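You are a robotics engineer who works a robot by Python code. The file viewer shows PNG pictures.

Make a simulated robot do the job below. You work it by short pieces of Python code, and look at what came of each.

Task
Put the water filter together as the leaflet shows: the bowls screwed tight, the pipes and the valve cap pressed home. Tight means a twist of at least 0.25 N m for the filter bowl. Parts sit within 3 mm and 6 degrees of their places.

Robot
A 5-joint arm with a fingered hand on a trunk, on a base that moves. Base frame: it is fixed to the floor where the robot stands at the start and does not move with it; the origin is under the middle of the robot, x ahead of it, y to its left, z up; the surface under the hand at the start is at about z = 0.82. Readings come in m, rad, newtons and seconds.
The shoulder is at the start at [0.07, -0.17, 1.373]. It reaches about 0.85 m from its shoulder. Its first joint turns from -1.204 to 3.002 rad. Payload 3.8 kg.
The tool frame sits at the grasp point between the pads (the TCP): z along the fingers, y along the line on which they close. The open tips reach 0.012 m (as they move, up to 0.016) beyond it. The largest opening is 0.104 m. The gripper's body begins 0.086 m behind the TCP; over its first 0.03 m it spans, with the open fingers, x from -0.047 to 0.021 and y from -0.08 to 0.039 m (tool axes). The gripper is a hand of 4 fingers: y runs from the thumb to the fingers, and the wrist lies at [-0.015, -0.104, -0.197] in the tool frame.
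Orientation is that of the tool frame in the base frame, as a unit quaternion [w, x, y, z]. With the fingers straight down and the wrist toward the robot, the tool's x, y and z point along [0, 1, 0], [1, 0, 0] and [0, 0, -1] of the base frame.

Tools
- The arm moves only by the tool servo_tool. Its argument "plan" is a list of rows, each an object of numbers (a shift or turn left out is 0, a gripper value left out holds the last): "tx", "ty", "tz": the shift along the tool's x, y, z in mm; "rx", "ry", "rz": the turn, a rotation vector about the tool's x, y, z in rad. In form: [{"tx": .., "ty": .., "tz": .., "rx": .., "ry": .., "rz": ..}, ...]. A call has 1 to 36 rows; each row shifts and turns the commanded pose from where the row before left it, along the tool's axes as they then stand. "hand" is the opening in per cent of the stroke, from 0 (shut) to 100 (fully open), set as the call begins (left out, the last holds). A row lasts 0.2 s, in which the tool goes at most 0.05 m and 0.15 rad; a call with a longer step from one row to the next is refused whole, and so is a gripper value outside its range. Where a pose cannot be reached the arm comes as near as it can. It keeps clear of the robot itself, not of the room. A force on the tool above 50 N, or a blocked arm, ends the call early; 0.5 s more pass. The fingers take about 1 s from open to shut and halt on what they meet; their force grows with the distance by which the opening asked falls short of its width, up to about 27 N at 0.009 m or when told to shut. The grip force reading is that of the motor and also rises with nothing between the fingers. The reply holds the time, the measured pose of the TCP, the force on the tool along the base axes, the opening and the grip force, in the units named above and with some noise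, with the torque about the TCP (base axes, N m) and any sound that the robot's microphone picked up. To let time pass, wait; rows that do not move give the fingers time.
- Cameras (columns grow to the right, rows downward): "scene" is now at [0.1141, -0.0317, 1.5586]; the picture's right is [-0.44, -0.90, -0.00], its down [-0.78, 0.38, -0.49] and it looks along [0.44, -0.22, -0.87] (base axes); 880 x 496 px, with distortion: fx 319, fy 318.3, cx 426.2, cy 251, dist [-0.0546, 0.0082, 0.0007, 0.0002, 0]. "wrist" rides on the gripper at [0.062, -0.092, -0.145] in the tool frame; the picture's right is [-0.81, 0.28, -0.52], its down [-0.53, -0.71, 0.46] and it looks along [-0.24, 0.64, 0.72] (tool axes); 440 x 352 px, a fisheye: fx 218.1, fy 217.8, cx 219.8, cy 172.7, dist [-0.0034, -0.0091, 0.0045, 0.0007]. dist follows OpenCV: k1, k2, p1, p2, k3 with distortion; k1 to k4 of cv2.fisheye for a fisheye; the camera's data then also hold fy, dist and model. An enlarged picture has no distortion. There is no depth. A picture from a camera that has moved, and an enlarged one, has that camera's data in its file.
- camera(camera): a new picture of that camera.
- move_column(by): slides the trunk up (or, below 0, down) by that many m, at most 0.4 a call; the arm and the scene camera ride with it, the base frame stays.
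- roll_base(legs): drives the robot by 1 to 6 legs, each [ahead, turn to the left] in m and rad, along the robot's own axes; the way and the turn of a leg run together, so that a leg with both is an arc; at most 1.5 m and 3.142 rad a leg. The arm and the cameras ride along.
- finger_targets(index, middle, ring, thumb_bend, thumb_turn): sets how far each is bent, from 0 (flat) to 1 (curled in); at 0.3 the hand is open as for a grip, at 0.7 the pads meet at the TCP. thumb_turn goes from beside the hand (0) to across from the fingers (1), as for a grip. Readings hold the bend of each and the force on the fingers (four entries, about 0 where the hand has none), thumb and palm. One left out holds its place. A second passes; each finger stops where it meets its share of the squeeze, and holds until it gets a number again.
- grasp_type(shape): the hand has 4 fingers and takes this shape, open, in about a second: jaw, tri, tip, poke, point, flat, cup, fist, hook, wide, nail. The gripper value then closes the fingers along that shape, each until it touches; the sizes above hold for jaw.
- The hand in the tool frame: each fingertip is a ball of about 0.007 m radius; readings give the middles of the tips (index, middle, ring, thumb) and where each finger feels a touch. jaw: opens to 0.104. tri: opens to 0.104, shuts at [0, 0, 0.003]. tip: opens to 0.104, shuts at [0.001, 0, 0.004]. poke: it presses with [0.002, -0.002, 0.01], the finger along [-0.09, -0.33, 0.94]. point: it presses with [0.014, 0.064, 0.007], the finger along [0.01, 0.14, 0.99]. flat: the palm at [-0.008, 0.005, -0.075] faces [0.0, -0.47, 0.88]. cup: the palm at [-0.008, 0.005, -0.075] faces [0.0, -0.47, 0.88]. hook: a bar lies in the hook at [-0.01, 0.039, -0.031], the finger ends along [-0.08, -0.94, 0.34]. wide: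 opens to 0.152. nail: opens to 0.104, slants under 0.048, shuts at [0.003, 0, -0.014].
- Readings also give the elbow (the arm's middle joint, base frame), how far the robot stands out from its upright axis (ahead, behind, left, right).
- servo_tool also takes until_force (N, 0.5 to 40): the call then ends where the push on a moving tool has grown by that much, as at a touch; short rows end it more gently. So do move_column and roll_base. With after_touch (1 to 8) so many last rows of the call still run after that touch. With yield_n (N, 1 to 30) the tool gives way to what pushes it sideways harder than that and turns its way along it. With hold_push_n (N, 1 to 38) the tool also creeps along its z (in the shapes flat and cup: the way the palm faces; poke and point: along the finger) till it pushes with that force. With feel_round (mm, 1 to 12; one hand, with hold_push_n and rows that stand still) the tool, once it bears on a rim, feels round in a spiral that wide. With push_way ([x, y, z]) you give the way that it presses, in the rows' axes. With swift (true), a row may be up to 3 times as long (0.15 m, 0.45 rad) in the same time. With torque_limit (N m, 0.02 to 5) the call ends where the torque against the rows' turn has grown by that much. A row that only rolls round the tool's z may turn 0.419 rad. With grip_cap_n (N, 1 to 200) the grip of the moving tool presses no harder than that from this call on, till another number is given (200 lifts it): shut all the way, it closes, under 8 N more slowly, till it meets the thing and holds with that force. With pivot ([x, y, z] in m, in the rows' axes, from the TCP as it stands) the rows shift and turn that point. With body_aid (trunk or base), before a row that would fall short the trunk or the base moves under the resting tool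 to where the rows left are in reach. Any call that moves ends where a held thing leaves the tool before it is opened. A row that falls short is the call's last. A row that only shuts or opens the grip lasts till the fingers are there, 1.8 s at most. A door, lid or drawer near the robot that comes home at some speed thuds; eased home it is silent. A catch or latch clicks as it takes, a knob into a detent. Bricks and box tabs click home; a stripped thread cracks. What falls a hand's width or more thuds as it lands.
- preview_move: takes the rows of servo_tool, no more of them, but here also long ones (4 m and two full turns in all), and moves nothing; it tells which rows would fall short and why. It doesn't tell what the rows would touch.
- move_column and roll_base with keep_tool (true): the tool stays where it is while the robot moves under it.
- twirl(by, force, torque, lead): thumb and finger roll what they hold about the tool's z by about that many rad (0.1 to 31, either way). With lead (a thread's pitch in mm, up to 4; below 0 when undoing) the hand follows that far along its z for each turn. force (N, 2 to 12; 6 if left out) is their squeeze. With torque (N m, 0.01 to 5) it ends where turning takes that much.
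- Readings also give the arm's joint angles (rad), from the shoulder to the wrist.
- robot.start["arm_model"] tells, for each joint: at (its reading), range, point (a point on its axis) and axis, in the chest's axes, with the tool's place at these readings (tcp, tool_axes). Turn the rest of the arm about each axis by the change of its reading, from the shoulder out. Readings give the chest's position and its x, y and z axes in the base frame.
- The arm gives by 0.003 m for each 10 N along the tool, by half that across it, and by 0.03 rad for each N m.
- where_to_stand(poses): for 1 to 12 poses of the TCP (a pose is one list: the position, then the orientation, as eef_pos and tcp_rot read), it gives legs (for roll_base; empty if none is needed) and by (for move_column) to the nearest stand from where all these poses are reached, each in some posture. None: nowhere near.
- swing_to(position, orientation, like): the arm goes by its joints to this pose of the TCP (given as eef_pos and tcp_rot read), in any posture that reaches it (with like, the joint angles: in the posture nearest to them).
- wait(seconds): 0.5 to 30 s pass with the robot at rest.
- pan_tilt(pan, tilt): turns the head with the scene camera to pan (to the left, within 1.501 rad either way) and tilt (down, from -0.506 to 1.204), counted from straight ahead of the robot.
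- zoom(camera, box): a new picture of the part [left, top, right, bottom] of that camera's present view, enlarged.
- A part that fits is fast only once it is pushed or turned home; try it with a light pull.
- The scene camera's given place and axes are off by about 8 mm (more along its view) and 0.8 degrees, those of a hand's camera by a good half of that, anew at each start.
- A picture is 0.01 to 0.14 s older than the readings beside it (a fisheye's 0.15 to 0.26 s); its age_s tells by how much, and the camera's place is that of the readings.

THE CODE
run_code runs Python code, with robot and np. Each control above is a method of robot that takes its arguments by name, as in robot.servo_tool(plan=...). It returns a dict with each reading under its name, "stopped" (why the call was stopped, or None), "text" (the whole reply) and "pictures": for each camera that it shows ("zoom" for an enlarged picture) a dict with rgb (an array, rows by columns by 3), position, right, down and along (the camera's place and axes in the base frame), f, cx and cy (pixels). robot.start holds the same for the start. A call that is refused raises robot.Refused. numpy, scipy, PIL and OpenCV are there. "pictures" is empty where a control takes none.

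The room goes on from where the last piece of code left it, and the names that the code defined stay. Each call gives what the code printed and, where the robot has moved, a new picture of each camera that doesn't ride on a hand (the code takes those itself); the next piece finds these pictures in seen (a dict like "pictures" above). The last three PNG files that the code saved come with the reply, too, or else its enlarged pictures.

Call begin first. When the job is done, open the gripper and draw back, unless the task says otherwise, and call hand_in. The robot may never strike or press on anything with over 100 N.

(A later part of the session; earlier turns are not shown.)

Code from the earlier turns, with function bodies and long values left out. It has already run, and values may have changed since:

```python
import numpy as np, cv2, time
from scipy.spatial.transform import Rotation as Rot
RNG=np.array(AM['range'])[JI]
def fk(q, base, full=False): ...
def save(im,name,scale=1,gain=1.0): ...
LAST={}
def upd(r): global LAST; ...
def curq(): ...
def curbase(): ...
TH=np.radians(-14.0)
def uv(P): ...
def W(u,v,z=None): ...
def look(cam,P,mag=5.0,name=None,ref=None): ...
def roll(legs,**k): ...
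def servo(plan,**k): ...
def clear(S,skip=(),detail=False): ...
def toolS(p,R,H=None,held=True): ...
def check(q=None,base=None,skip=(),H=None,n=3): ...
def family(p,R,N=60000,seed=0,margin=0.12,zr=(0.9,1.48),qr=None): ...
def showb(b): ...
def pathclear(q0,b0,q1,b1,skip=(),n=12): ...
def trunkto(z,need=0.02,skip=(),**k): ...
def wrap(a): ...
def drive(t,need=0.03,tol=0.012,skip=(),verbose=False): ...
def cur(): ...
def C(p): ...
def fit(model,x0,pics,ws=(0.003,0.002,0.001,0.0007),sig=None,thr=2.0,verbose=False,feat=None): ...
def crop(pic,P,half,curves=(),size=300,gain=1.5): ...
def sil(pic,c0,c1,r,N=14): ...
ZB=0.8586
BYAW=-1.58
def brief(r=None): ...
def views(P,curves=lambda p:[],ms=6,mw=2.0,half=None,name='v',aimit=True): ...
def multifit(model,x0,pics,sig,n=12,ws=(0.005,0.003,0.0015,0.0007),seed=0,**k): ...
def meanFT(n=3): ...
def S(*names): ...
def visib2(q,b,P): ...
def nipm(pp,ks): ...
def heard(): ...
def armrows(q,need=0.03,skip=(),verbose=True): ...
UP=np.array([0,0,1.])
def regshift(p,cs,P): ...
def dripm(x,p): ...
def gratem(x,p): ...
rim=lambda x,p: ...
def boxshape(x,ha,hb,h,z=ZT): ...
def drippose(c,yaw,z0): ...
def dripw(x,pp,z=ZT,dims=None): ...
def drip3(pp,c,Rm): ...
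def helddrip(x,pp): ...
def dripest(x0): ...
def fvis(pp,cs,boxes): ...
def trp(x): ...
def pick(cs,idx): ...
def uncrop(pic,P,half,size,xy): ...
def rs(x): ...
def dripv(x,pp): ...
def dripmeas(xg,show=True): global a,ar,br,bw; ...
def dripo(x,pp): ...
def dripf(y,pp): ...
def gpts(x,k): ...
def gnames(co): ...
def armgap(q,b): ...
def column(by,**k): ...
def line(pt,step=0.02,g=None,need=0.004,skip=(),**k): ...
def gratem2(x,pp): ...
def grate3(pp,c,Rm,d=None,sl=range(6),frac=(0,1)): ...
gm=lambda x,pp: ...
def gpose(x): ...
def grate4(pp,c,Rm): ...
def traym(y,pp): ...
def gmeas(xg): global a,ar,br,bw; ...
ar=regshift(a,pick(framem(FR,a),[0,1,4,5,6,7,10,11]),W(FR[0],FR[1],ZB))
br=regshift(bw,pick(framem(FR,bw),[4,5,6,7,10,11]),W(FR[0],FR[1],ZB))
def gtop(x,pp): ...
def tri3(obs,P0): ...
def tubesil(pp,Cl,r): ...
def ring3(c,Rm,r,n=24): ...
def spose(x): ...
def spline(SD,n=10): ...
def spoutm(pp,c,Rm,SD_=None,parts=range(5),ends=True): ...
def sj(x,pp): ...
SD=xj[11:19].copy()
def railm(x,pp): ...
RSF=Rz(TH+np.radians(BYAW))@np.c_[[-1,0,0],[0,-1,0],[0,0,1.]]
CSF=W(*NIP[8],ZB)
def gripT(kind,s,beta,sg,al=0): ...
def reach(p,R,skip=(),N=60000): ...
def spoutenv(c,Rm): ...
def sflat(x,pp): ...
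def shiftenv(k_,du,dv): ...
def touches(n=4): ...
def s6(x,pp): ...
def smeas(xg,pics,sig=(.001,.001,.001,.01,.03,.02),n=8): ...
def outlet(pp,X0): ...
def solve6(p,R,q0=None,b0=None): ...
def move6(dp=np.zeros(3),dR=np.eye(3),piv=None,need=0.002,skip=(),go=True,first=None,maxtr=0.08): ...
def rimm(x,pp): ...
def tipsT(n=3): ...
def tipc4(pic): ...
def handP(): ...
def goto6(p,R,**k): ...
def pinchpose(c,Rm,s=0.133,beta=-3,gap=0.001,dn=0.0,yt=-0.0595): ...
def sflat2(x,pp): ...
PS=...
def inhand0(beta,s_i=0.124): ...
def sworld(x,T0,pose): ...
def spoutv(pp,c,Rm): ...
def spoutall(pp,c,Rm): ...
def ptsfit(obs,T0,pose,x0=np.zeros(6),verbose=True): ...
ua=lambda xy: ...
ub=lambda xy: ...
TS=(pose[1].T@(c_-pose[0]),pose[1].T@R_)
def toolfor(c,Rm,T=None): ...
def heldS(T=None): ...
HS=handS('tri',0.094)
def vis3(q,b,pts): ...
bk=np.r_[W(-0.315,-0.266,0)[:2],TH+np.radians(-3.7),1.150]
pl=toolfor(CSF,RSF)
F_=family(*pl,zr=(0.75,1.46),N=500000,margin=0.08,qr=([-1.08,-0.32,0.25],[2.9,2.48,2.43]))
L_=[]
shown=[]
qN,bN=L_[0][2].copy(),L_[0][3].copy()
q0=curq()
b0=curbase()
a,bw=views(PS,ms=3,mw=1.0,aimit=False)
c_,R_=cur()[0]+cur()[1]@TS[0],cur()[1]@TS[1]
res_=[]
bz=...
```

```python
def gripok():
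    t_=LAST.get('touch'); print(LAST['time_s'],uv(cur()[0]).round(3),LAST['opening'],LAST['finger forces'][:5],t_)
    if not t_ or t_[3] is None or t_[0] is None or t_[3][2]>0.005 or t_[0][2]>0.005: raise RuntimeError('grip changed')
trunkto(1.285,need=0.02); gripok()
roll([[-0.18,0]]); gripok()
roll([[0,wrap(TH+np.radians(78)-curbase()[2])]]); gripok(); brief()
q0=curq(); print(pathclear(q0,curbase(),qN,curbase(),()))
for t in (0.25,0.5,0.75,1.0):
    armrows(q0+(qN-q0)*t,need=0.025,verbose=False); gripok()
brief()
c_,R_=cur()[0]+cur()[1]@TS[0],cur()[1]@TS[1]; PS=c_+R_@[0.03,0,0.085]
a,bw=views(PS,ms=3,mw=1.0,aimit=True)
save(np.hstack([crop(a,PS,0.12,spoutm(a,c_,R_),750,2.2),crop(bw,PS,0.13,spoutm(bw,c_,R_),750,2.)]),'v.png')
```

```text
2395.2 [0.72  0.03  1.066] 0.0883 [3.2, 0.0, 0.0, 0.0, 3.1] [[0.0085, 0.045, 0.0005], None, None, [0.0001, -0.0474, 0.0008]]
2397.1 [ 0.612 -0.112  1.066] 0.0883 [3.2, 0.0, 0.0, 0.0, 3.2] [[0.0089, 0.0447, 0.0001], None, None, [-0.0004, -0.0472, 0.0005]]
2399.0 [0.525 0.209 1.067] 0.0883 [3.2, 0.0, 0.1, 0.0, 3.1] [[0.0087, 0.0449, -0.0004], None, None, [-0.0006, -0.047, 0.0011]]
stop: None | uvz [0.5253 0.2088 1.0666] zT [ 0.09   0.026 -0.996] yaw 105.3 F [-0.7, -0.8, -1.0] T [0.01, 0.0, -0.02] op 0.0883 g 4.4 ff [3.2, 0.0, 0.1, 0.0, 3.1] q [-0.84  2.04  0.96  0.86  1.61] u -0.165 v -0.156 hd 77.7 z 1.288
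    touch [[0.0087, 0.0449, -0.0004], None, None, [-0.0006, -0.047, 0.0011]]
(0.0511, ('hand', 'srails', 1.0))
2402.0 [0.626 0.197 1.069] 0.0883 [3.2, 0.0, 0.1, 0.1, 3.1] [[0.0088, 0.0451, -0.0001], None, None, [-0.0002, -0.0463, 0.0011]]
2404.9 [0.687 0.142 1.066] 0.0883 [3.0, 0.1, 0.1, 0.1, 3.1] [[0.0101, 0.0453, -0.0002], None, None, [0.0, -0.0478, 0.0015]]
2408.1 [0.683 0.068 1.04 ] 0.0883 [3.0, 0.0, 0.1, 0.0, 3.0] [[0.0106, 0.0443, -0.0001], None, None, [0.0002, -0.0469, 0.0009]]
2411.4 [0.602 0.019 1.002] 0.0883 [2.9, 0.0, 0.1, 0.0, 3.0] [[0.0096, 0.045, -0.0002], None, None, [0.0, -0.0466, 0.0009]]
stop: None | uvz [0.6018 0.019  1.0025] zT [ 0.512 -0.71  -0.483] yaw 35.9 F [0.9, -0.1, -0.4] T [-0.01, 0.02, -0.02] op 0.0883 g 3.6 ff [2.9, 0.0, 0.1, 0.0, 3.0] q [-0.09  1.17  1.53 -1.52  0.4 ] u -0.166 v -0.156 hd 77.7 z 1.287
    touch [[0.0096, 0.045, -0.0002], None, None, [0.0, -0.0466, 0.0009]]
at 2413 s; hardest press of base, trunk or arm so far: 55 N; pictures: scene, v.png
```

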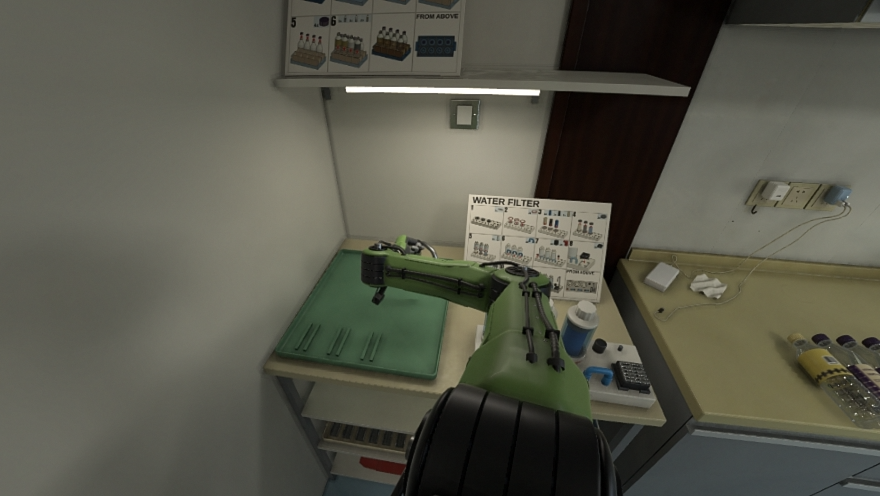

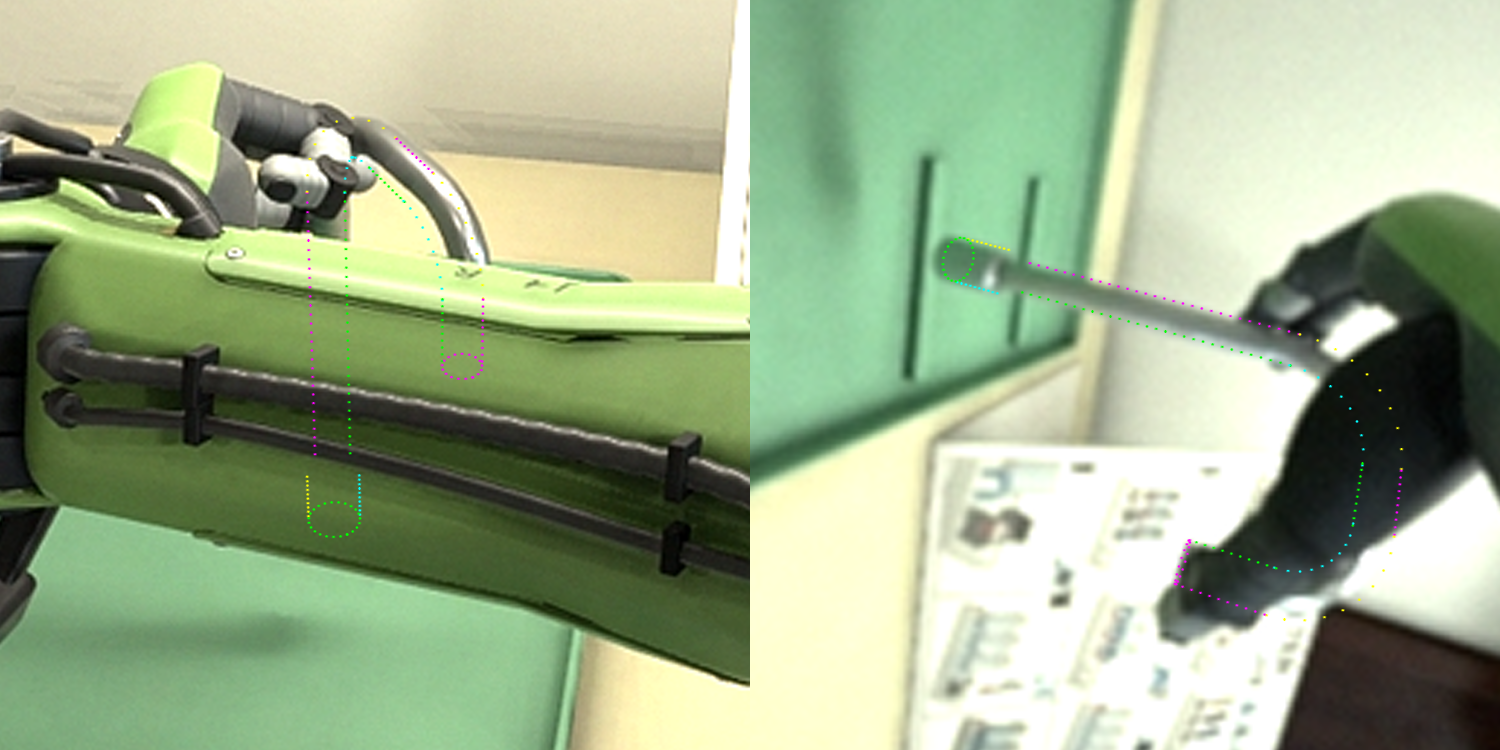

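```python
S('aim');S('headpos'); print(LAST['head pan, tilt']); pan0,tilt0=LAST['head pan, tilt']; ims=[]
for pn,tl in ((pan0,1.15),(pan0+0.5,1.15),(pan0-0.4,1.15)):
    upd(robot.pan_tilt(pan=float(np.clip(pn,-1.5,1.5)),tilt=tl)); pp=look('scene',c_,5,'t_')
    if pp is None: continue
    pp=C(pp); print(uv(pp['position']-a['position']).round(3)); ims.append(crop(pp,c_+[0,0,0.01],0.05,spoutm(pp,c_,R_),500,2.2))
save(np.hstack(ims),'v.png'); gripok()
```

```text
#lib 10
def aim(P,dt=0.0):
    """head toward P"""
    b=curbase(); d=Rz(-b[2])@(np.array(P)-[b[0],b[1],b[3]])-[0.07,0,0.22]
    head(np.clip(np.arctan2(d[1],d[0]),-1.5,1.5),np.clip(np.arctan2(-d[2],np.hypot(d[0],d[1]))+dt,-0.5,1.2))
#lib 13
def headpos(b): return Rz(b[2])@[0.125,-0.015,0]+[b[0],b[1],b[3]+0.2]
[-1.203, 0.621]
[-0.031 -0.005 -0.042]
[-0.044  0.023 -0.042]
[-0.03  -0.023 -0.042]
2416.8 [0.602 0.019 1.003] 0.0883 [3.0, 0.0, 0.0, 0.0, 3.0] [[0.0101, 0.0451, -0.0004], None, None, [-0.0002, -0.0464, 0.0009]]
at 2417 s; hardest press of base, trunk or arm so far: 55 N; pictures: scene, v.png
```

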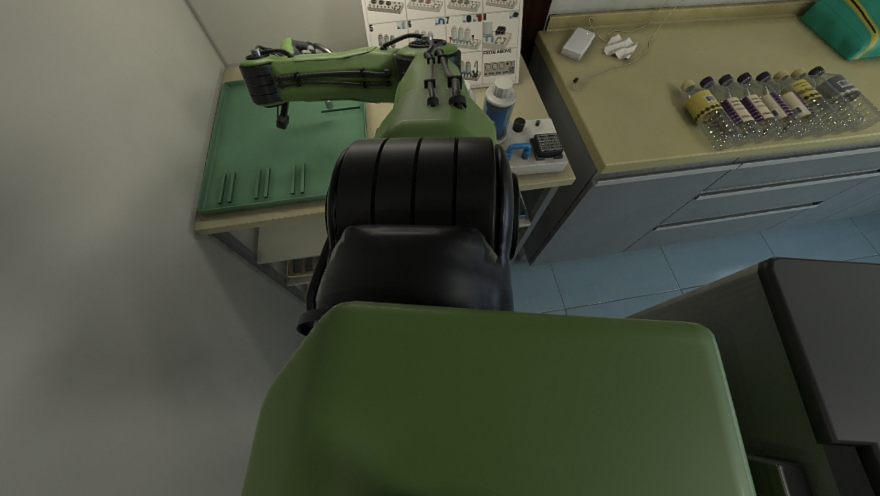

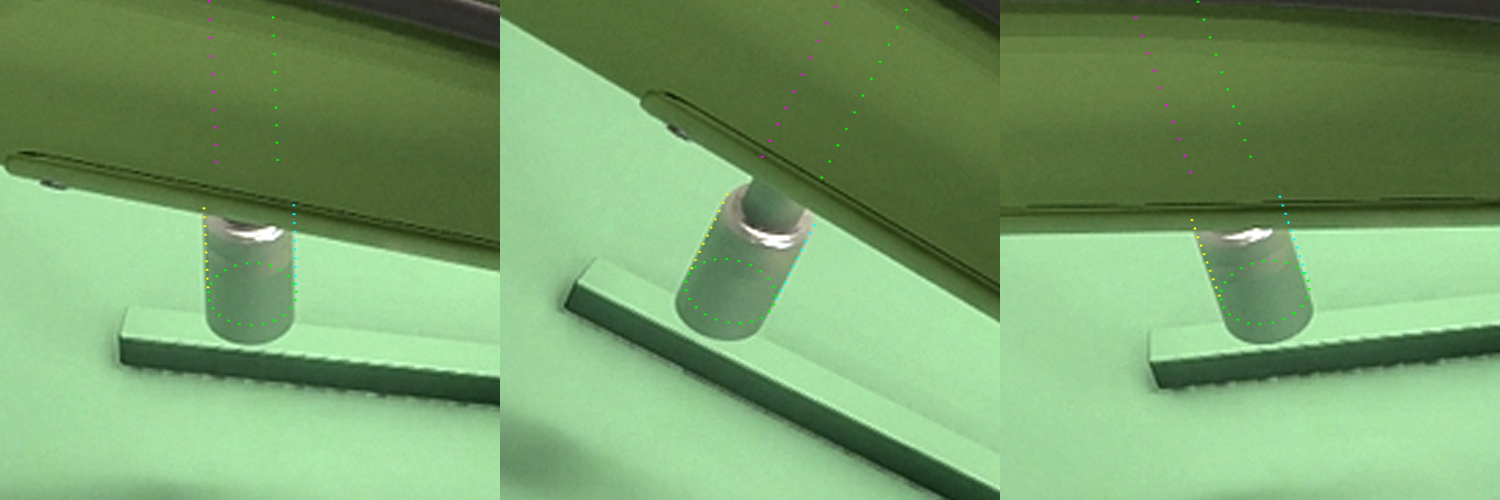

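```python
trunkto(1.462,need=0.02); gripok(); print(check())
b1=bN.copy(); b1[3]=1.462
drive(b1,need=0.02,verbose=True); gripok(); brief(); print(check())
```

```text
2419.4 [0.604 0.018 1.177] 0.0883 [3.0, 0.1, 0.1, 0.0, 3.1] [[0.01, 0.0454, -0.0003], None, None, [-0.0007, -0.0473, 0.0008]]
{'hand': [('shelf', 0.1634), ('leaflet', 0.1791), ('srails', 0.2167)], 'arm': [('wallL', 0.2401), ('shelf', 0.2524)], 'body': [('table', 0.2028)]}
legs [[0.0, -1.265], [-0.172, 0.0], [0.0, 0.535], [0.12, 0.0]] (0.1032, ('hand', 'bowl2', 'u -0.239 v -0.100 hd 35.8 z 1.460'))
2428.6 [ 0.449 -0.488  1.179] 0.0886 [2.6, 0.0, 0.0, 0.1, 2.7] [[0.0085, 0.0467, -0.0002], None, None, [-0.0004, -0.0467, 0.0012]]
stop: None | uvz [ 0.4493 -0.4878  1.1788] zT [-0.094 -0.871 -0.481] yaw -6.1 F [-0.3, 0.6, -1.0] T [0.03, 0.04, 0.01] op 0.0886 g 4.0 ff [2.6, 0.0, 0.0, 0.1, 2.7] q [-0.08  1.18  1.53 -1.52  0.4 ] u -0.238 v -0.102 hd 35.7 z 1.462
    touch [[0.0085, 0.0467, -0.0002], None, None, [-0.0004, -0.0467, 0.0012]]
{'hand': [('bowl2', 0.1087), ('cap1', 0.1255), ('blue', 0.1314)], 'arm': [('bowl2', 0.2355), ('bowl3', 0.2364)], 'body': [('wallL', 0.1941)]}
at 2429 s; hardest press of base, trunk or arm so far: 55 N; pictures: scene
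```

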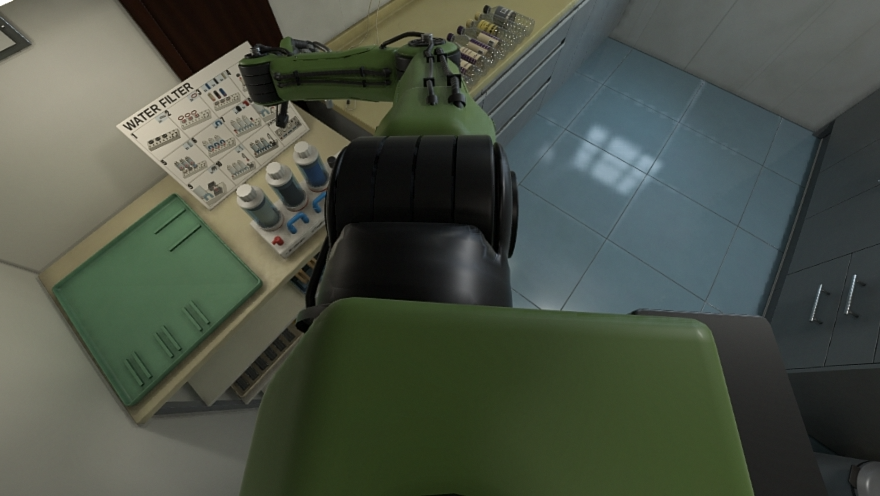

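```python
servo([{}]*2,hand=0,grip_cap_n=4.5)
trunkto(curbase()[3]+1.07-cur()[0][2],need=0.02); column(1.032-cur()[0][2],until_force=3); meanFT(2); gripok(); print(check())
PN=CSF+[0,0,0.025]
def lowview(mag=6,P_=None,name='n_s'):
    P_=PN if P_ is None else P_
    if abs(LAST['head pan, tilt'][0]-PANL)>0.01 or abs(LAST['head pan, tilt'][1]-1.2)>0.01: upd(robot.pan_tilt(pan=PANL,tilt=1.2))
    return C(look('scene',P_,mag,name))
PANL=-0.75
a=lowview(); bw=C(look('wrist',PN,3.0,'n_w'))
def spw(): return cur()[0]+cur()[1]@TS[0],cur()[1]@TS[1]
c_,R_=spw(); print(uv(c_-CSF),uv(R_.T).round(3))
save(np.hstack([crop(a,PN,0.05,spoutm(a,c_,R_)+nipm(a,[8]),750,2.2),crop(bw,PN,0.06,spoutm(bw,c_,R_)+nipm(bw,[8]),750,1.6)]),'v.png')
```

```text
2435.0 [ 0.45  -0.487  1.03 ] 0.0877 [3.7, 0.1, 0.1, 0.1, 3.6] [[0.0088, 0.0453, -0.0001], None, None, [-0.0005, -0.048, 0.0026]]
{'hand': [('nips', 0.0277), ('fbase', 0.0411), ('valve', 0.0412)], 'arm': [('bowl2', 0.1023), ('bowl3', 0.1047)], 'body': [('wallL', 0.1949)]}
[-0.0009 -0.0045  0.0402] [[-0.999  0.041  0.   ]
 [-0.041 -0.999 -0.005]
 [-0.    -0.005  1.   ]]
at 2437 s; hardest press of base, trunk or arm so far: 55 N; pictures: scene, v.png
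```

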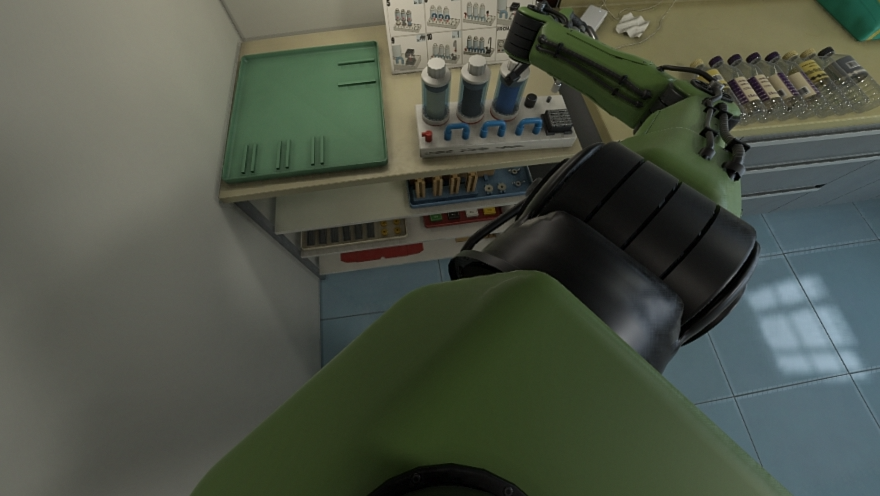

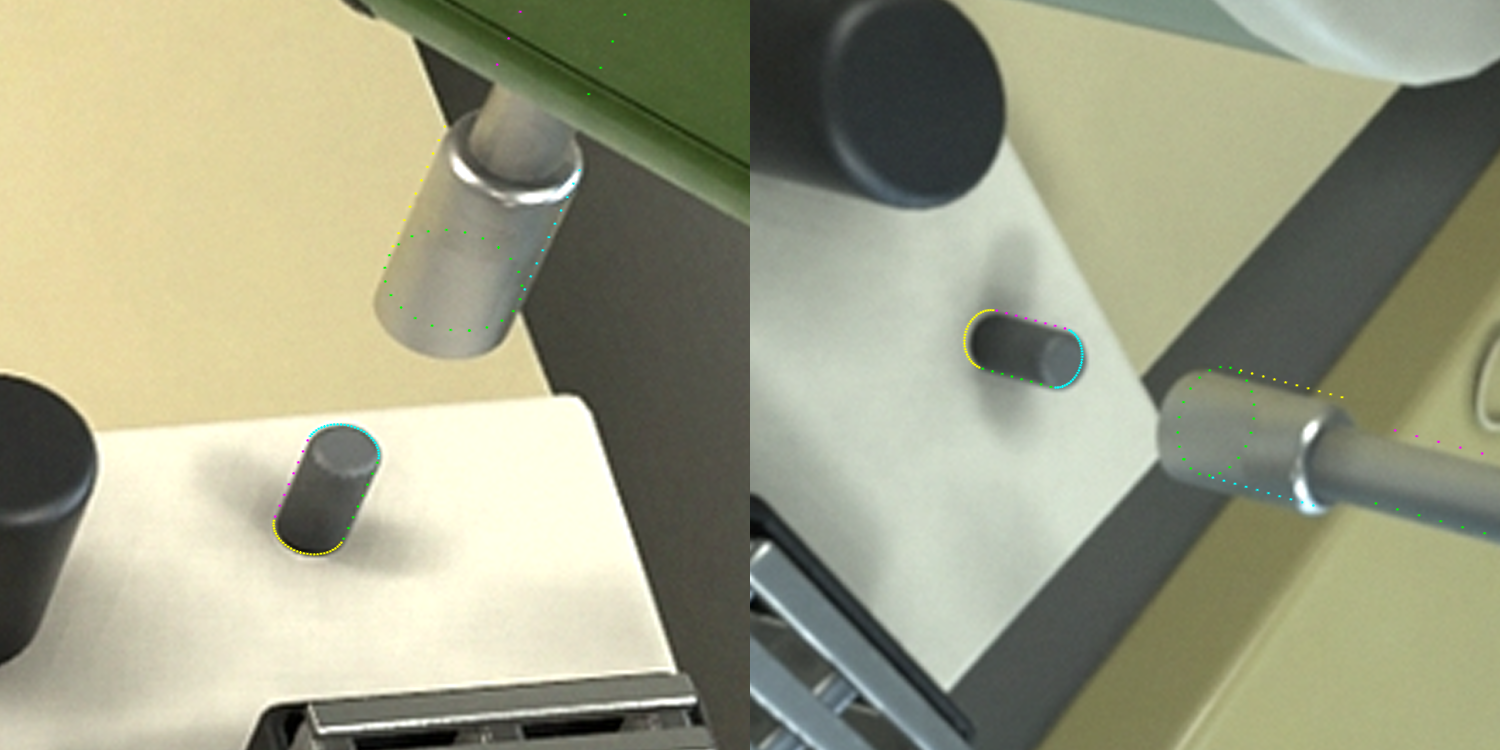

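```python
def axis(x):
    d=W(x[3],x[4],1.0); d/=np.linalg.norm(d); return CSF+W(*x[:3]),Rot.align_vectors([d],[[0,0,1.]])[0].as_matrix()@RSF
def sockm(x,pp):
    c,Rm=axis(x); e=Rm[:,2]; o=sil(pp,c+e*0.001,c+e*0.019,SD[1],14)
    d=Rm.T@(pp['position']-c); t=np.arctan2(d[1],d[0])+np.linspace(-1.3,1.3,20)
    o.append(c+e*0.0002+(SD[1]-0.0001)*(np.cos(t)[:,None]*Rm[:,0]+np.sin(t)[:,None]*Rm[:,1]))
    if pp['cam']=='wrist': o+=sil(pp,c+e*0.032,c+e*0.085,SD[0],16)
    return o
def sockmeas(x0,mw=2.2,show=True):
    global a,bw,ar,br
    a=lowview(); bw=C(look('wrist',PN+[0,0,0.015],mw,'n_w'))
    ar=regshift(a,nipm(a,[8]),CSF); br=regshift(bw,nipm(bw,[8]),CSF)
    x=multifit(sockm,x0,[ar,br],[.001,.001,.001,.015,.015],n=12,ws=(0.003,0.0015,0.0006))
    c,Rm=axis(x); p,R=cur(); ti=np.array(LAST['touch'][0])-[0,0.006,0]; gi=Rm.T@(p+R@ti-c)
    print('mouth',(x[:3]*1e3).round(1),'lean deg',np.degrees(x[3:]).round(1),fit.info,'index contact in spout frame',(gi*1e3).round(1))
    if show: save(np.hstack([crop(ar,PN,0.04,sockm(x,ar)+nipm(ar,[8]),750,2.2),crop(br,PN+[0,0,0.015],0.06,sockm(x,br)+nipm(br,[8]),750,1.6)]),'v.png')
    return x
servo([{}]*1,hand=0,grip_cap_n=4)
xk=sockmeas(np.r_[-0.0015,-0.0035,0.036,0,0]); gripok()
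```

```text
shift scene [-0.3 -0.1] inl 1.00 med 0.05mm
  shift wrist [-0.4  0.6] inl 0.83 med 0.23mm
mouth [-4.  -2.5 37.7] lean deg [ 4.6 -4.3] inl 0.86 med 0.11mm index contact in spout frame [  6.2  -5.1 125.9]
2436.8 [ 0.45  -0.487  1.03 ] 0.0877 [3.7, 0.0, 0.1, 0.0, 3.6] [[0.0089, 0.0466, -0.0002], None, None, [0.0004, -0.0467, 0.0024]]
at 2437 s; hardest press of base, trunk or arm so far: 55 N; pictures: scene, v.png
```

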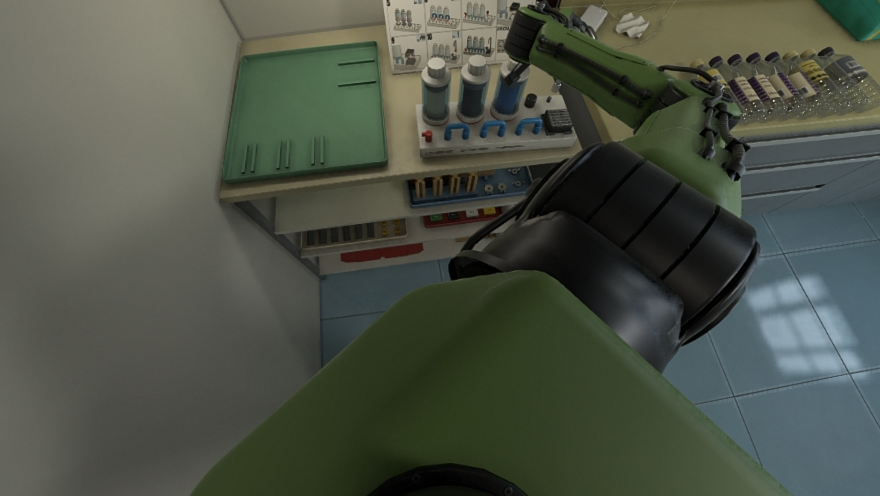

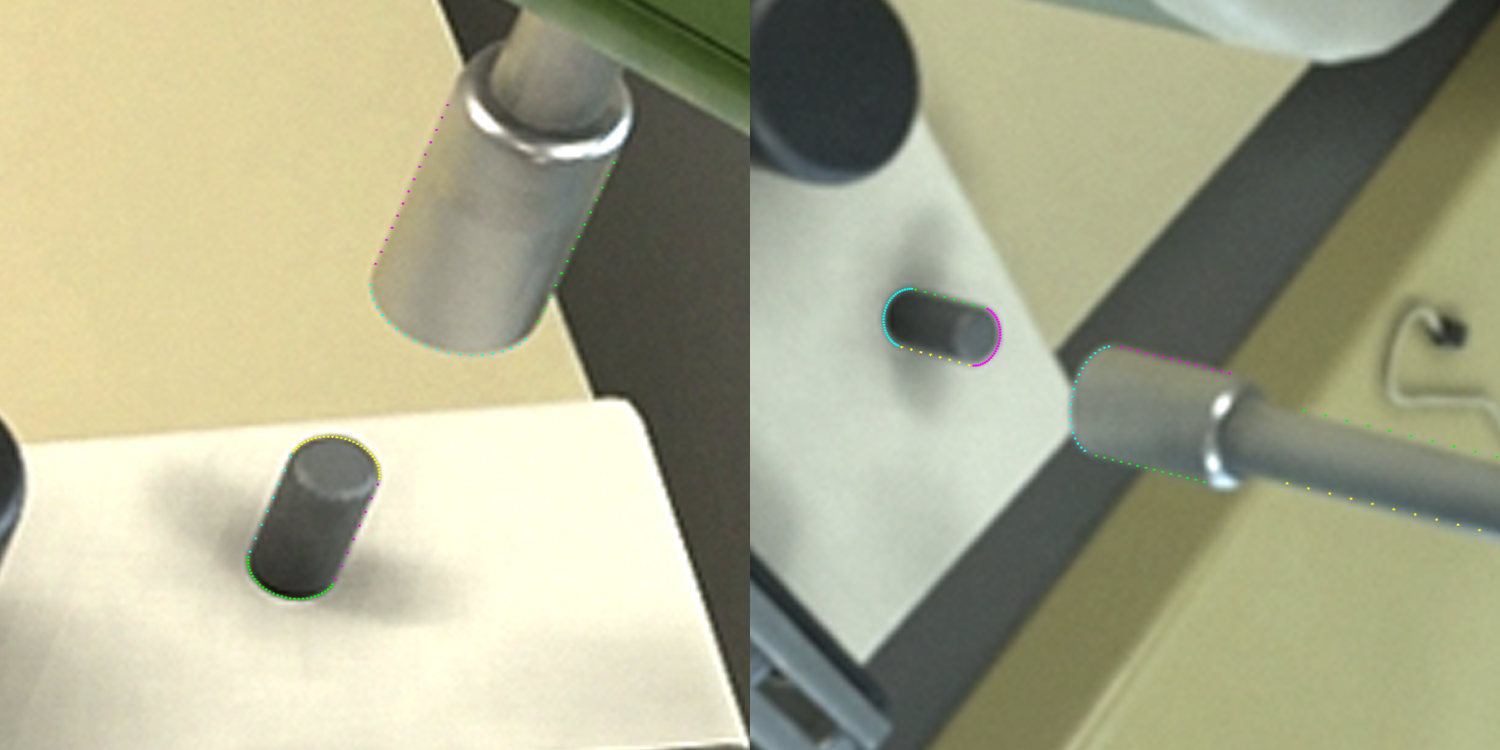

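```python
def grippt():
    P_=[]
    for i in range(3):
        upd(robot.wait(seconds=0.5)); p,R=cur(); t_=LAST['touch']; P_.append([p+R@(np.array(t_[0])-[0,0.006,0]),p+R@(np.array(t_[3])+[0,0.006,0])])
    return np.mean(P_,0)
def sockmeas(x0,mw=2.2,show=True,GP_=None):
    global a,bw,ar,br,GP
    GP=grippt() if GP_ is None else GP_
    a=lowview(); bw=C(look('wrist',PN+[0,0,0.015],mw,'n_w'))
    ar=regshift(a,nipm(a,[8]),CSF); br=regshift(bw,nipm(bw,[8]),CSF); g=uv(GP[0]-CSF)
    def full(y):
        d=g+np.r_[y[3],y[4],0]-y[:3]; return np.r_[y[:3],d[0]/d[2],d[1]/d[2]]
    lat=np.array([0.75,0.66])
    y=multifit(lambda y,pp:sockm(full(np.r_[y[:3],lat*y[3]]),pp),np.r_[x0[:3],0],[ar,br],[.001,.001,.001,.0007],n=12,ws=(0.003,0.0015,0.0006)); x=full(np.r_[y[:3],lat*y[3]])
    e1=uv(GP[1]-GP[0]); print('mouth',(x[:3]*1e3).round(1),'lean deg',np.degrees(x[3:]).round(1),'top shift %.1f'%(y[3]*1e3),fit.info,'grip s %.1f'%((g[2]-x[2])*1e3),'yaw err %.1f'%(np.degrees(np.arctan2(-e1[1],-e1[0]))-BYAW))
    if show: save(np.hstack([crop(ar,PN,0.04,sockm(x,ar)+nipm(ar,[8]),750,2.2),crop(br,PN+[0,0,0.015],0.06,sockm(x,br)+nipm(br,[8]),750,1.6)]),'v.png')
    return x
xk=sockmeas(xk); print(uv(GP[0]-CSF),uv(GP[1]-CSF))
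c_,R_=axis(xk); PT_=c_+R_@[0.04,0,0.16]
upd(robot.pan_tilt(pan=-1.2,tilt=0.25)); up_=C(look('scene',PT_,5,'n_u'))
save(crop(up_,PT_,0.07,spoutm(up_,c_,R_),700,2.2),'w.png')
```

```text
shift scene [-0.3 -0.1] inl 1.00 med 0.05mm
  shift wrist [-0.4  0.6] inl 0.79 med 0.23mm
mouth [-3.4 -2.9 37.7] lean deg [ 1.3 -1.7] top shift 0.6 inl 0.87 med 0.11mm grip s 126.0 yaw err -0.1
[-0.0009 -0.007   0.1636] [-0.0816 -0.0038  0.1704]
at 2440 s; hardest press of base, trunk or arm so far: 55 N; pictures: scene, v.png, w.png
```

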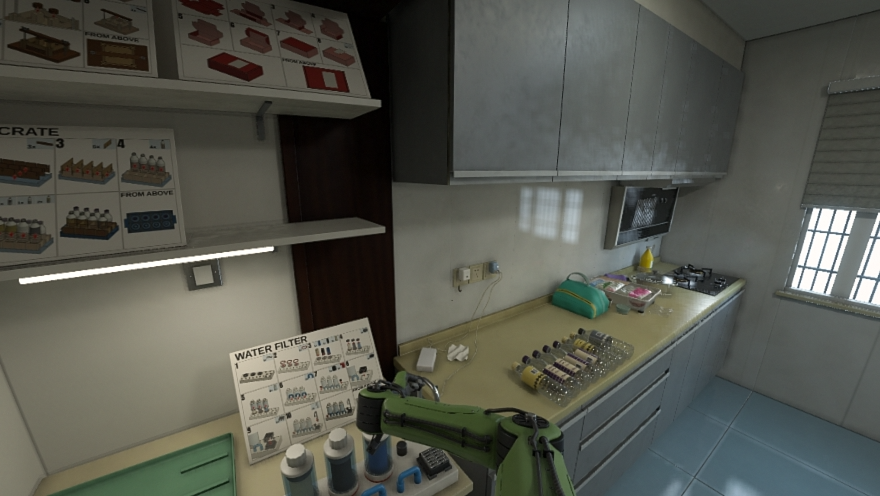

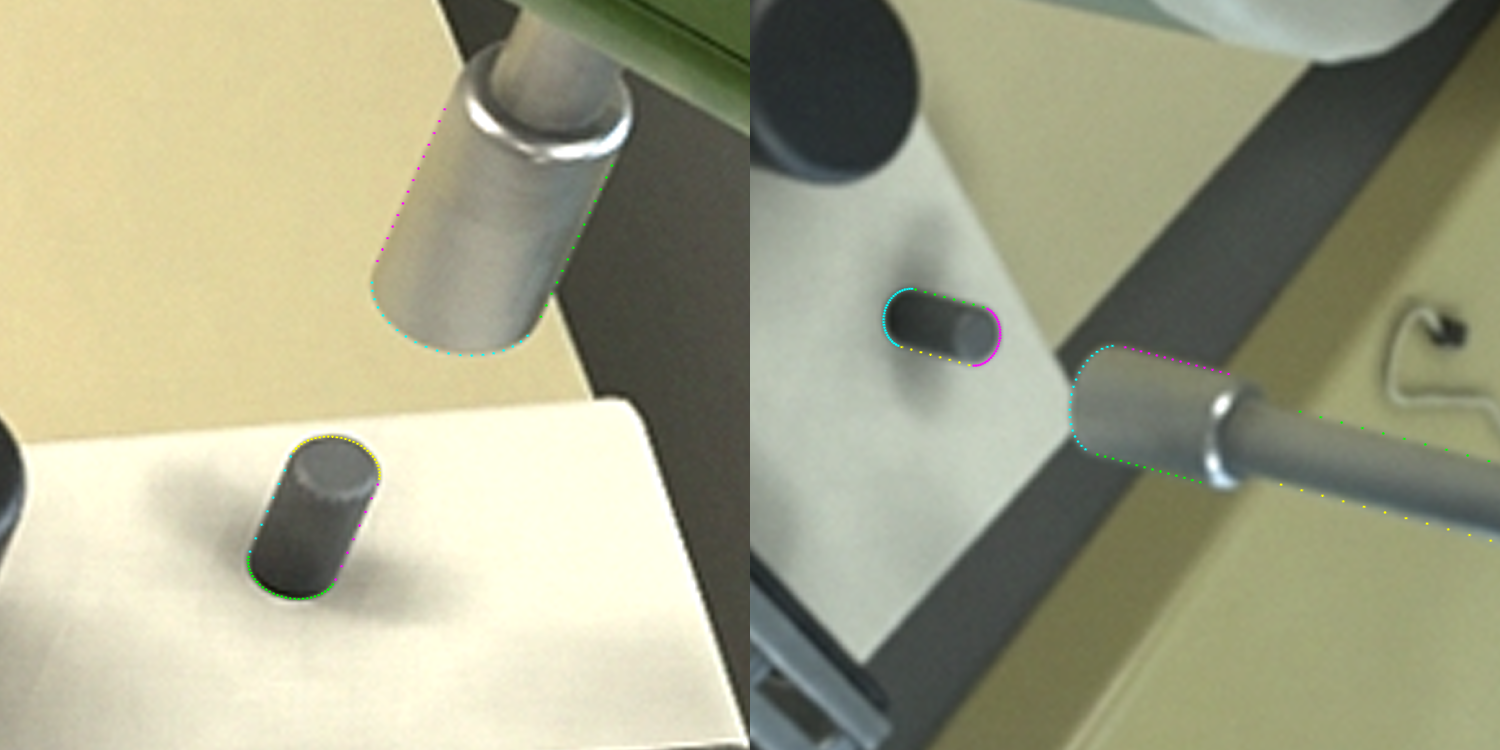

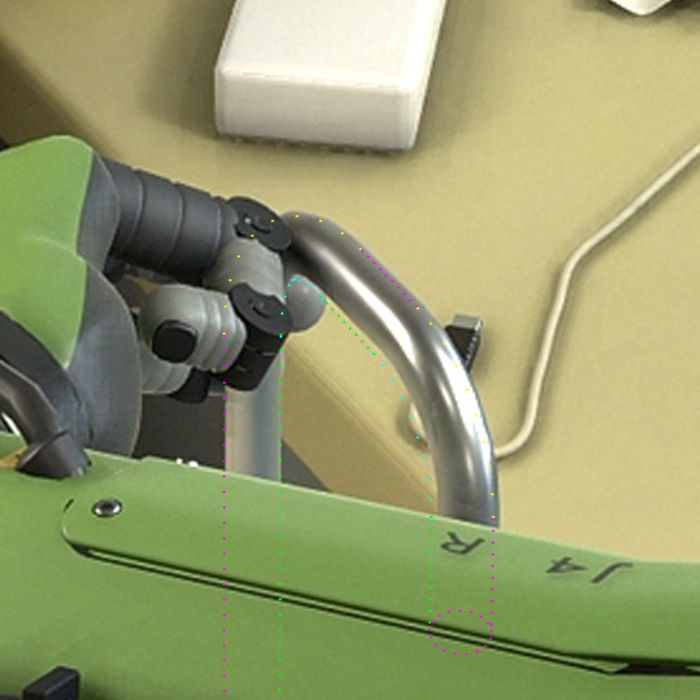

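```python
c_,R_=axis(xk); dR=RSF@R_.T
TS=(cur()[1].T@(c_-cur()[0]),cur()[1].T@R_); HELD=heldS()
pl=toolfor(CSF,RSF); print(clear(toolS(*pl,HS,False),(),2))
move6(W(-xk[0],-xk[1],0),dR,c_,need=0.005); gripok()
column(-0.018,until_force=2.5); gripok()
PN=CSF+[0,0,0.018]
xk=sockmeas(np.r_[0,0,0.0195,0,0])
```

```text
[('bowl2', 0.0113), ('cap1', 0.0426)]
move6 dq [ 0.004  0.037  0.055 -0.058 -0.   ] trunk -0.0274 res 0.0 [('nips', 0.0251)] [('bowl3', 0.0975)]
2441.9 [ 0.448 -0.48   1.031] 0.087 [3.7, 0.1, 0.0, 0.1, 3.6] [[0.0092, 0.0463, 0.0003], None, None, [0.0006, -0.0468, 0.0027]]
2443.7 [ 0.449 -0.48   1.013] 0.087 [3.7, 0.0, 0.0, 0.0, 3.7] [[0.0096, 0.0458, 0.0003], None, None, [-0.0001, -0.0472, 0.0018]]
  shift scene [-0.4 -0.1] inl 0.74 med 0.03mm
  shift wrist [0.6 1.9] inl 0.58 med 0.20mm
mouth [-0.3 -0.2 20.8] lean deg [-0.2  0.5] top shift 1.3 inl 0.81 med 0.06mm grip s 126.7 yaw err 0.1
at 2447 s; hardest press of base, trunk or arm so far: 55 N; pictures: scene, v.png
```

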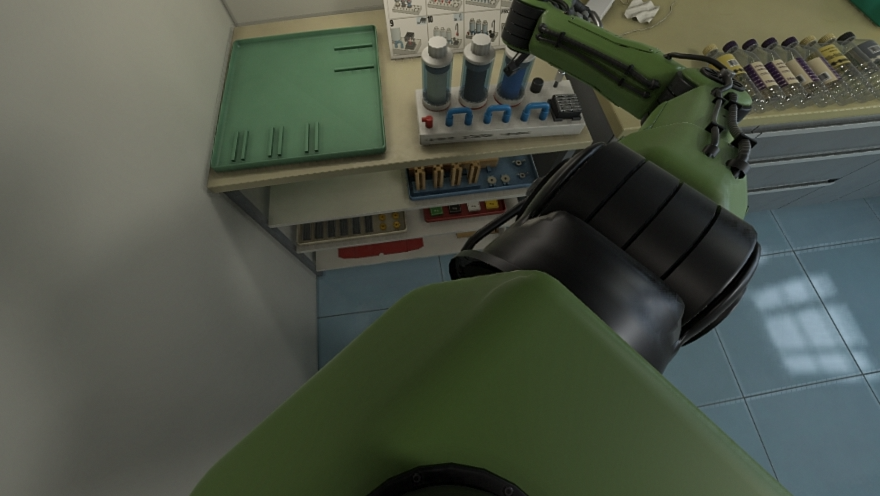

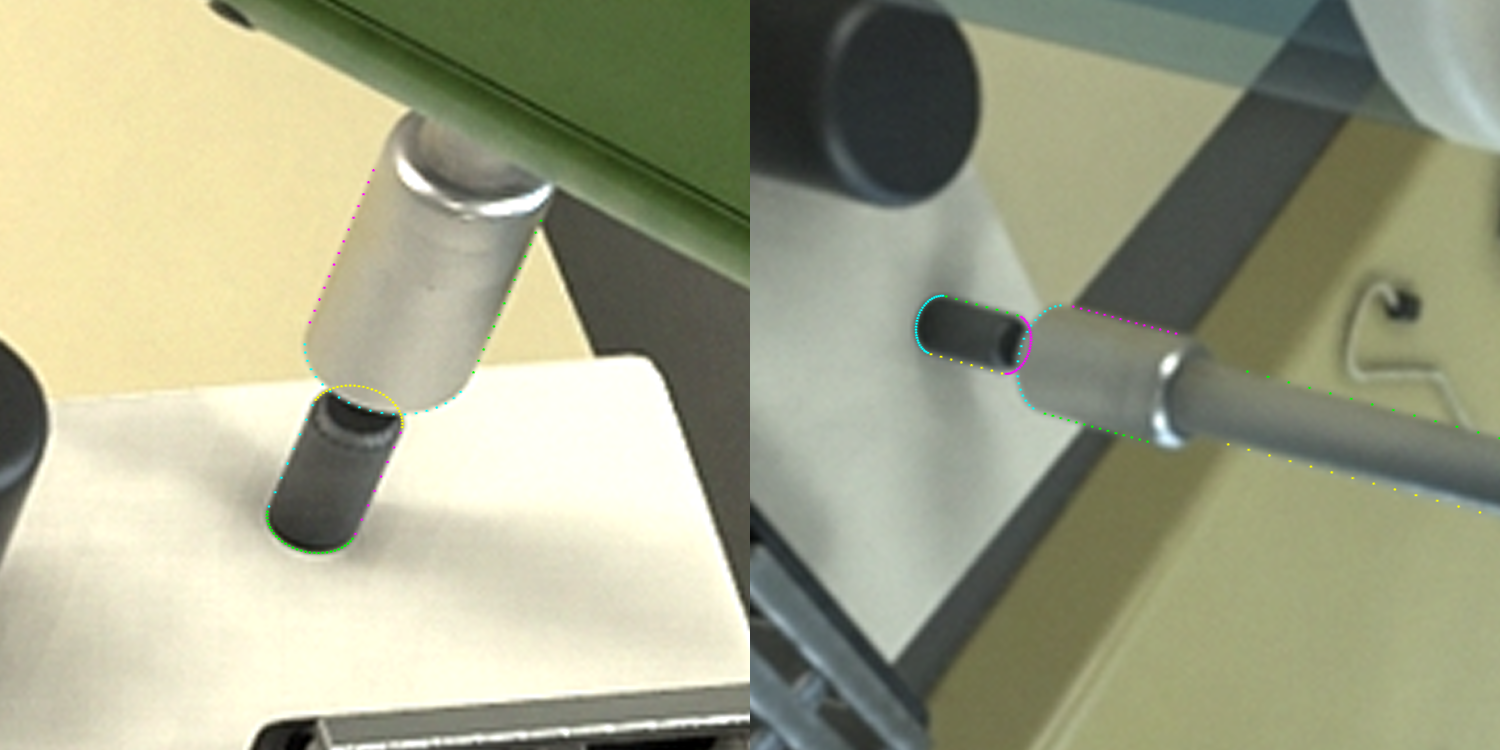

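```python
column(-0.005,until_force=2); dzs=0.005
for i in range(7):
    r=column(-0.0015,until_force=2); dzs+=0.0015; F,T=meanFT(2); print(round(20.8-dzs*1e3,1),uv(cur()[0]).round(4),r['stopped'],uv(F).round(2),T.round(3),heard(),LAST.get('touch'))
    if F[2]>0.1: break
a=lowview(); bw=C(look('wrist',PN,3,'n_w'))
save(np.hstack([crop(a,PN,0.04,nipm(a,[8]),750,2.2),crop(bw,PN,0.05,nipm(bw,[8]),750,1.6)]),'v.png')
```

```text
14.3 [ 0.4484 -0.479   1.0068] None [-0.31 -0.07 -0.77] [-0.045  0.02   0.02 ] [] [[0.0088, 0.0457, 0.0001], None, None, [-0.0005, -0.0476, 0.0018]]
12.8 [ 0.4494 -0.48    1.0051] None [-0.21  0.37 -0.78] [0.01  0.015 0.01 ] [] [[0.0095, 0.0466, -0.0001], None, None, [0.0002, -0.0468, 0.0019]]
11.3 [ 0.4489 -0.4804  1.0034] None [ 0.12  0.12 -0.46] [ 0.005 -0.025  0.005] [] [[0.0088, 0.0459, 0.0003], None, None, [0.0002, -0.0466, 0.0023]]
9.8 [ 0.449  -0.4804  1.0018] None [ 0.11 -0.29 -0.84] [ 0.01   0.035 -0.015] [] [[0.0093, 0.0461, -0.0001], None, None, [0.0, -0.047, 0.0016]]
8.3 [ 0.4497 -0.48    0.9991] None [-0.12 -0.07 -0.6 ] [ 0.015  0.03  -0.005] [] [[0.0086, 0.0472, 0.0], None, None, [0.0, -0.0472, 0.0015]]
6.8 [ 0.4501 -0.4799  0.9987] None [-0.1   0.07 -0.74] [-0.01   0.    -0.005] [] [[0.0086, 0.0458, 0.0002], None, None, [0.0002, -0.0479, 0.0025]]
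5.3 [ 0.4498 -0.4803  0.9985] None [ 0.14  0.08 -0.46] [-0.005  0.     0.   ] [] [[0.009, 0.0464, -0.0003], None, None, [-0.0003, -0.0471, 0.0017]]
at 2460 s; hardest press of base, trunk or arm so far: 55 N; pictures: scene, v.png
```

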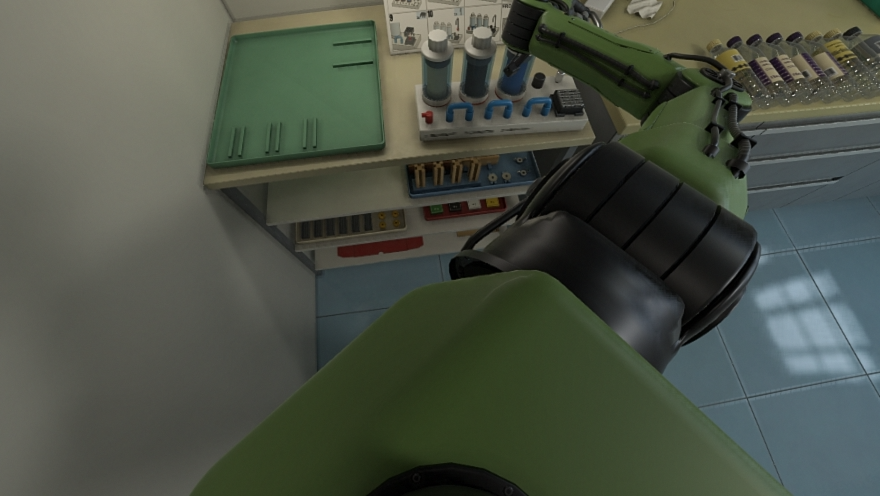

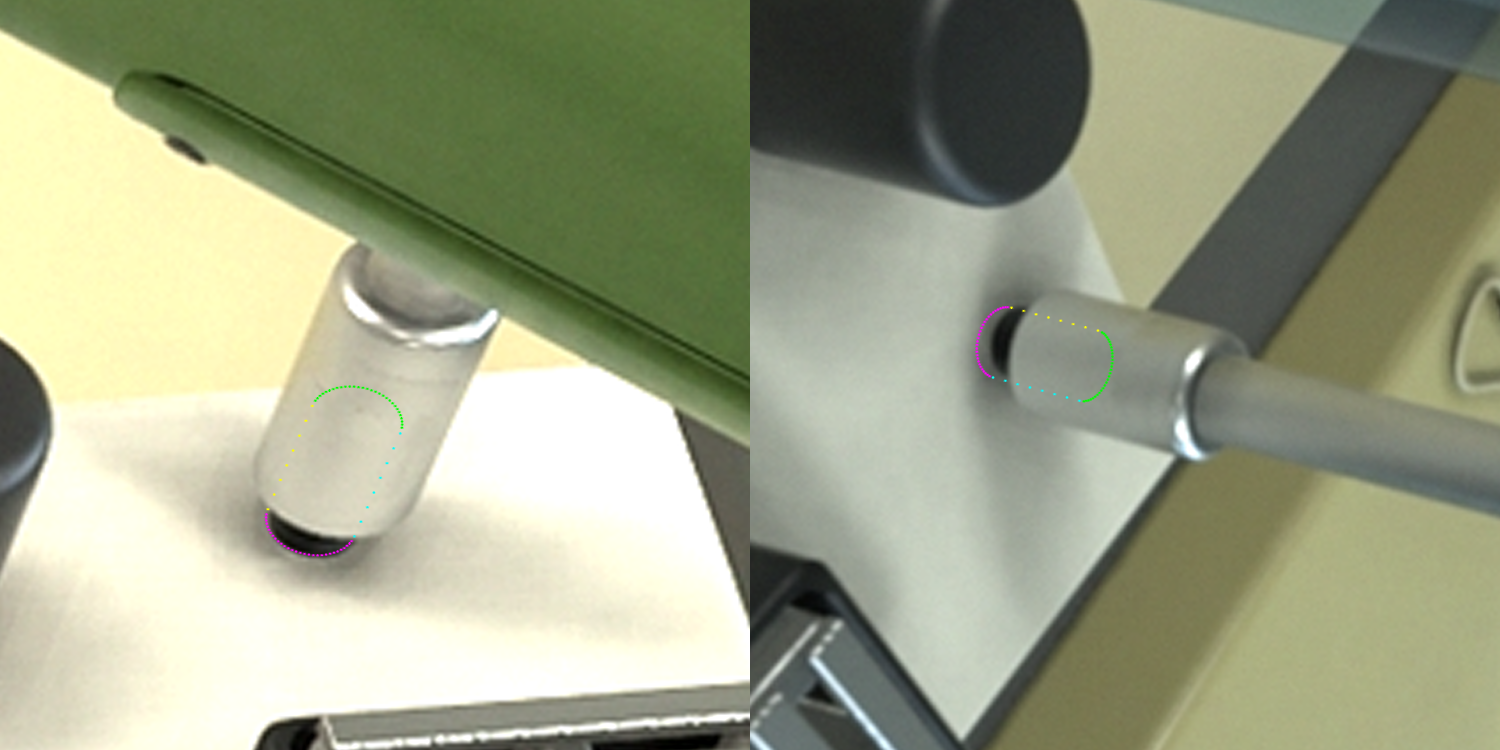

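```python
snapped=False
for i in range(12):
    r=column(-0.001,until_force=4); h_=heard(); F,T=meanFT(2); h_=h_+heard(); print(i,uv(cur()[0]).round(4),r['stopped'],uv(F).round(2),T.round(3),h_,LAST['finger forces'][:5],LAST.get('touch'))
    if h_: snapped=True; break
    if F[2]>2.5: break
a=lowview(); bw=C(look('wrist',PN,3,'n_w'))
save(np.hstack([crop(a,PN,0.04,nipm(a,[8]),750,2.2),crop(bw,PN,0.05,nipm(bw,[8]),750,1.6)]),'v.png')
```

```text
0 [ 0.4503 -0.4805  0.9962] None [ 0.01  0.12 -1.  ] [-0.01   0.     0.025] [] [3.7, 0.1, 0.0, 0.0, 3.6] [[0.0101, 0.0459, -0.0003], None, None, [-0.0004, -0.0471, 0.002]]
1 [ 0.4489 -0.4807  0.9952] None [ 0.06 -0.03 -0.51] [ 0.02   0.015 -0.015] [] [3.6, 0.0, 0.0, 0.0, 3.6] [[0.0091, 0.0457, -0.0002], None, None, [0.0002, -0.0473, 0.0021]]
2 [ 0.4499 -0.4793  0.9946] None [ 0.19 -0.07 -0.72] [-0.005  0.025  0.   ] [] [3.6, 0.0, 0.0, 0.0, 3.6] [[0.0092, 0.0464, -0.0003], None, None, [-0.0003, -0.0469, 0.0024]]
3 [ 0.4496 -0.4792  0.9921] None [ 0.21  0.13 -0.79] [ 0.03 -0.02 -0.01] [] [3.8, 0.0, 0.0, 0.0, 3.7] [[0.009, 0.0459, -0.0001], None, None, [0.0003, -0.0468, 0.0019]]
4 [ 0.4493 -0.4822  0.9929] None [ 0.1  -0.04 -0.74] [ 0.01   0.025 -0.01 ] [] [3.8, 0.0, 0.1, 0.1, 3.7] [[0.0083, 0.0463, -0.0003], None, None, [0.0001, -0.0467, 0.0029]]
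5 [ 0.4489 -0.4807  0.9922] None [ 0.19  0.04 -0.47] [-0.01  -0.005 -0.005] [] [3.9, 0.1, 0.0, 0.1, 3.6] [[0.009, 0.0454, 0.0003], None, None, [-0.0002, -0.0466, 0.0023]]
6 [ 0.4478 -0.4804  0.9905] None [0.   0.03 0.39] [ 0.015 -0.02   0.   ] [] [3.6, 0.1, 0.1, 0.0, 3.7] [[0.0087, 0.0464, -0.0002], None, None, [0.0004, -0.047, 0.002]]
7 [ 0.4498 -0.4813  0.9904] None [-0.11 -0.17  1.6 ] [ 0.   -0.05 -0.01] [] [3.5, 0.0, 0.1, 0.1, 3.6] [[0.0093, 0.0455, 0.0006], None, None, [-0.0008, -0.0474, 0.002]]
8 [ 0.4492 -0.4803  0.9895] None [-0.23 -0.11  2.01] [-0.02  -0.035  0.015] [] [3.4, 0.1, 0.0, 0.0, 3.7] [[0.0084, 0.0466, -0.0001], None, None, [-0.0007, -0.047, 0.0025]]
9 [ 0.449  -0.4802  0.9891] None [-0.45 -0.1   3.02] [-0.005 -0.045 -0.015] [] [3.3, 0.0, 0.0, 0.0, 3.7] [[0.0082, 0.0455, 0.0002], None, None, [-0.0011, -0.047, 0.0012]]
at 2476 s; hardest press of base, trunk or arm so far: 55 N; pictures: scene, v.png
```

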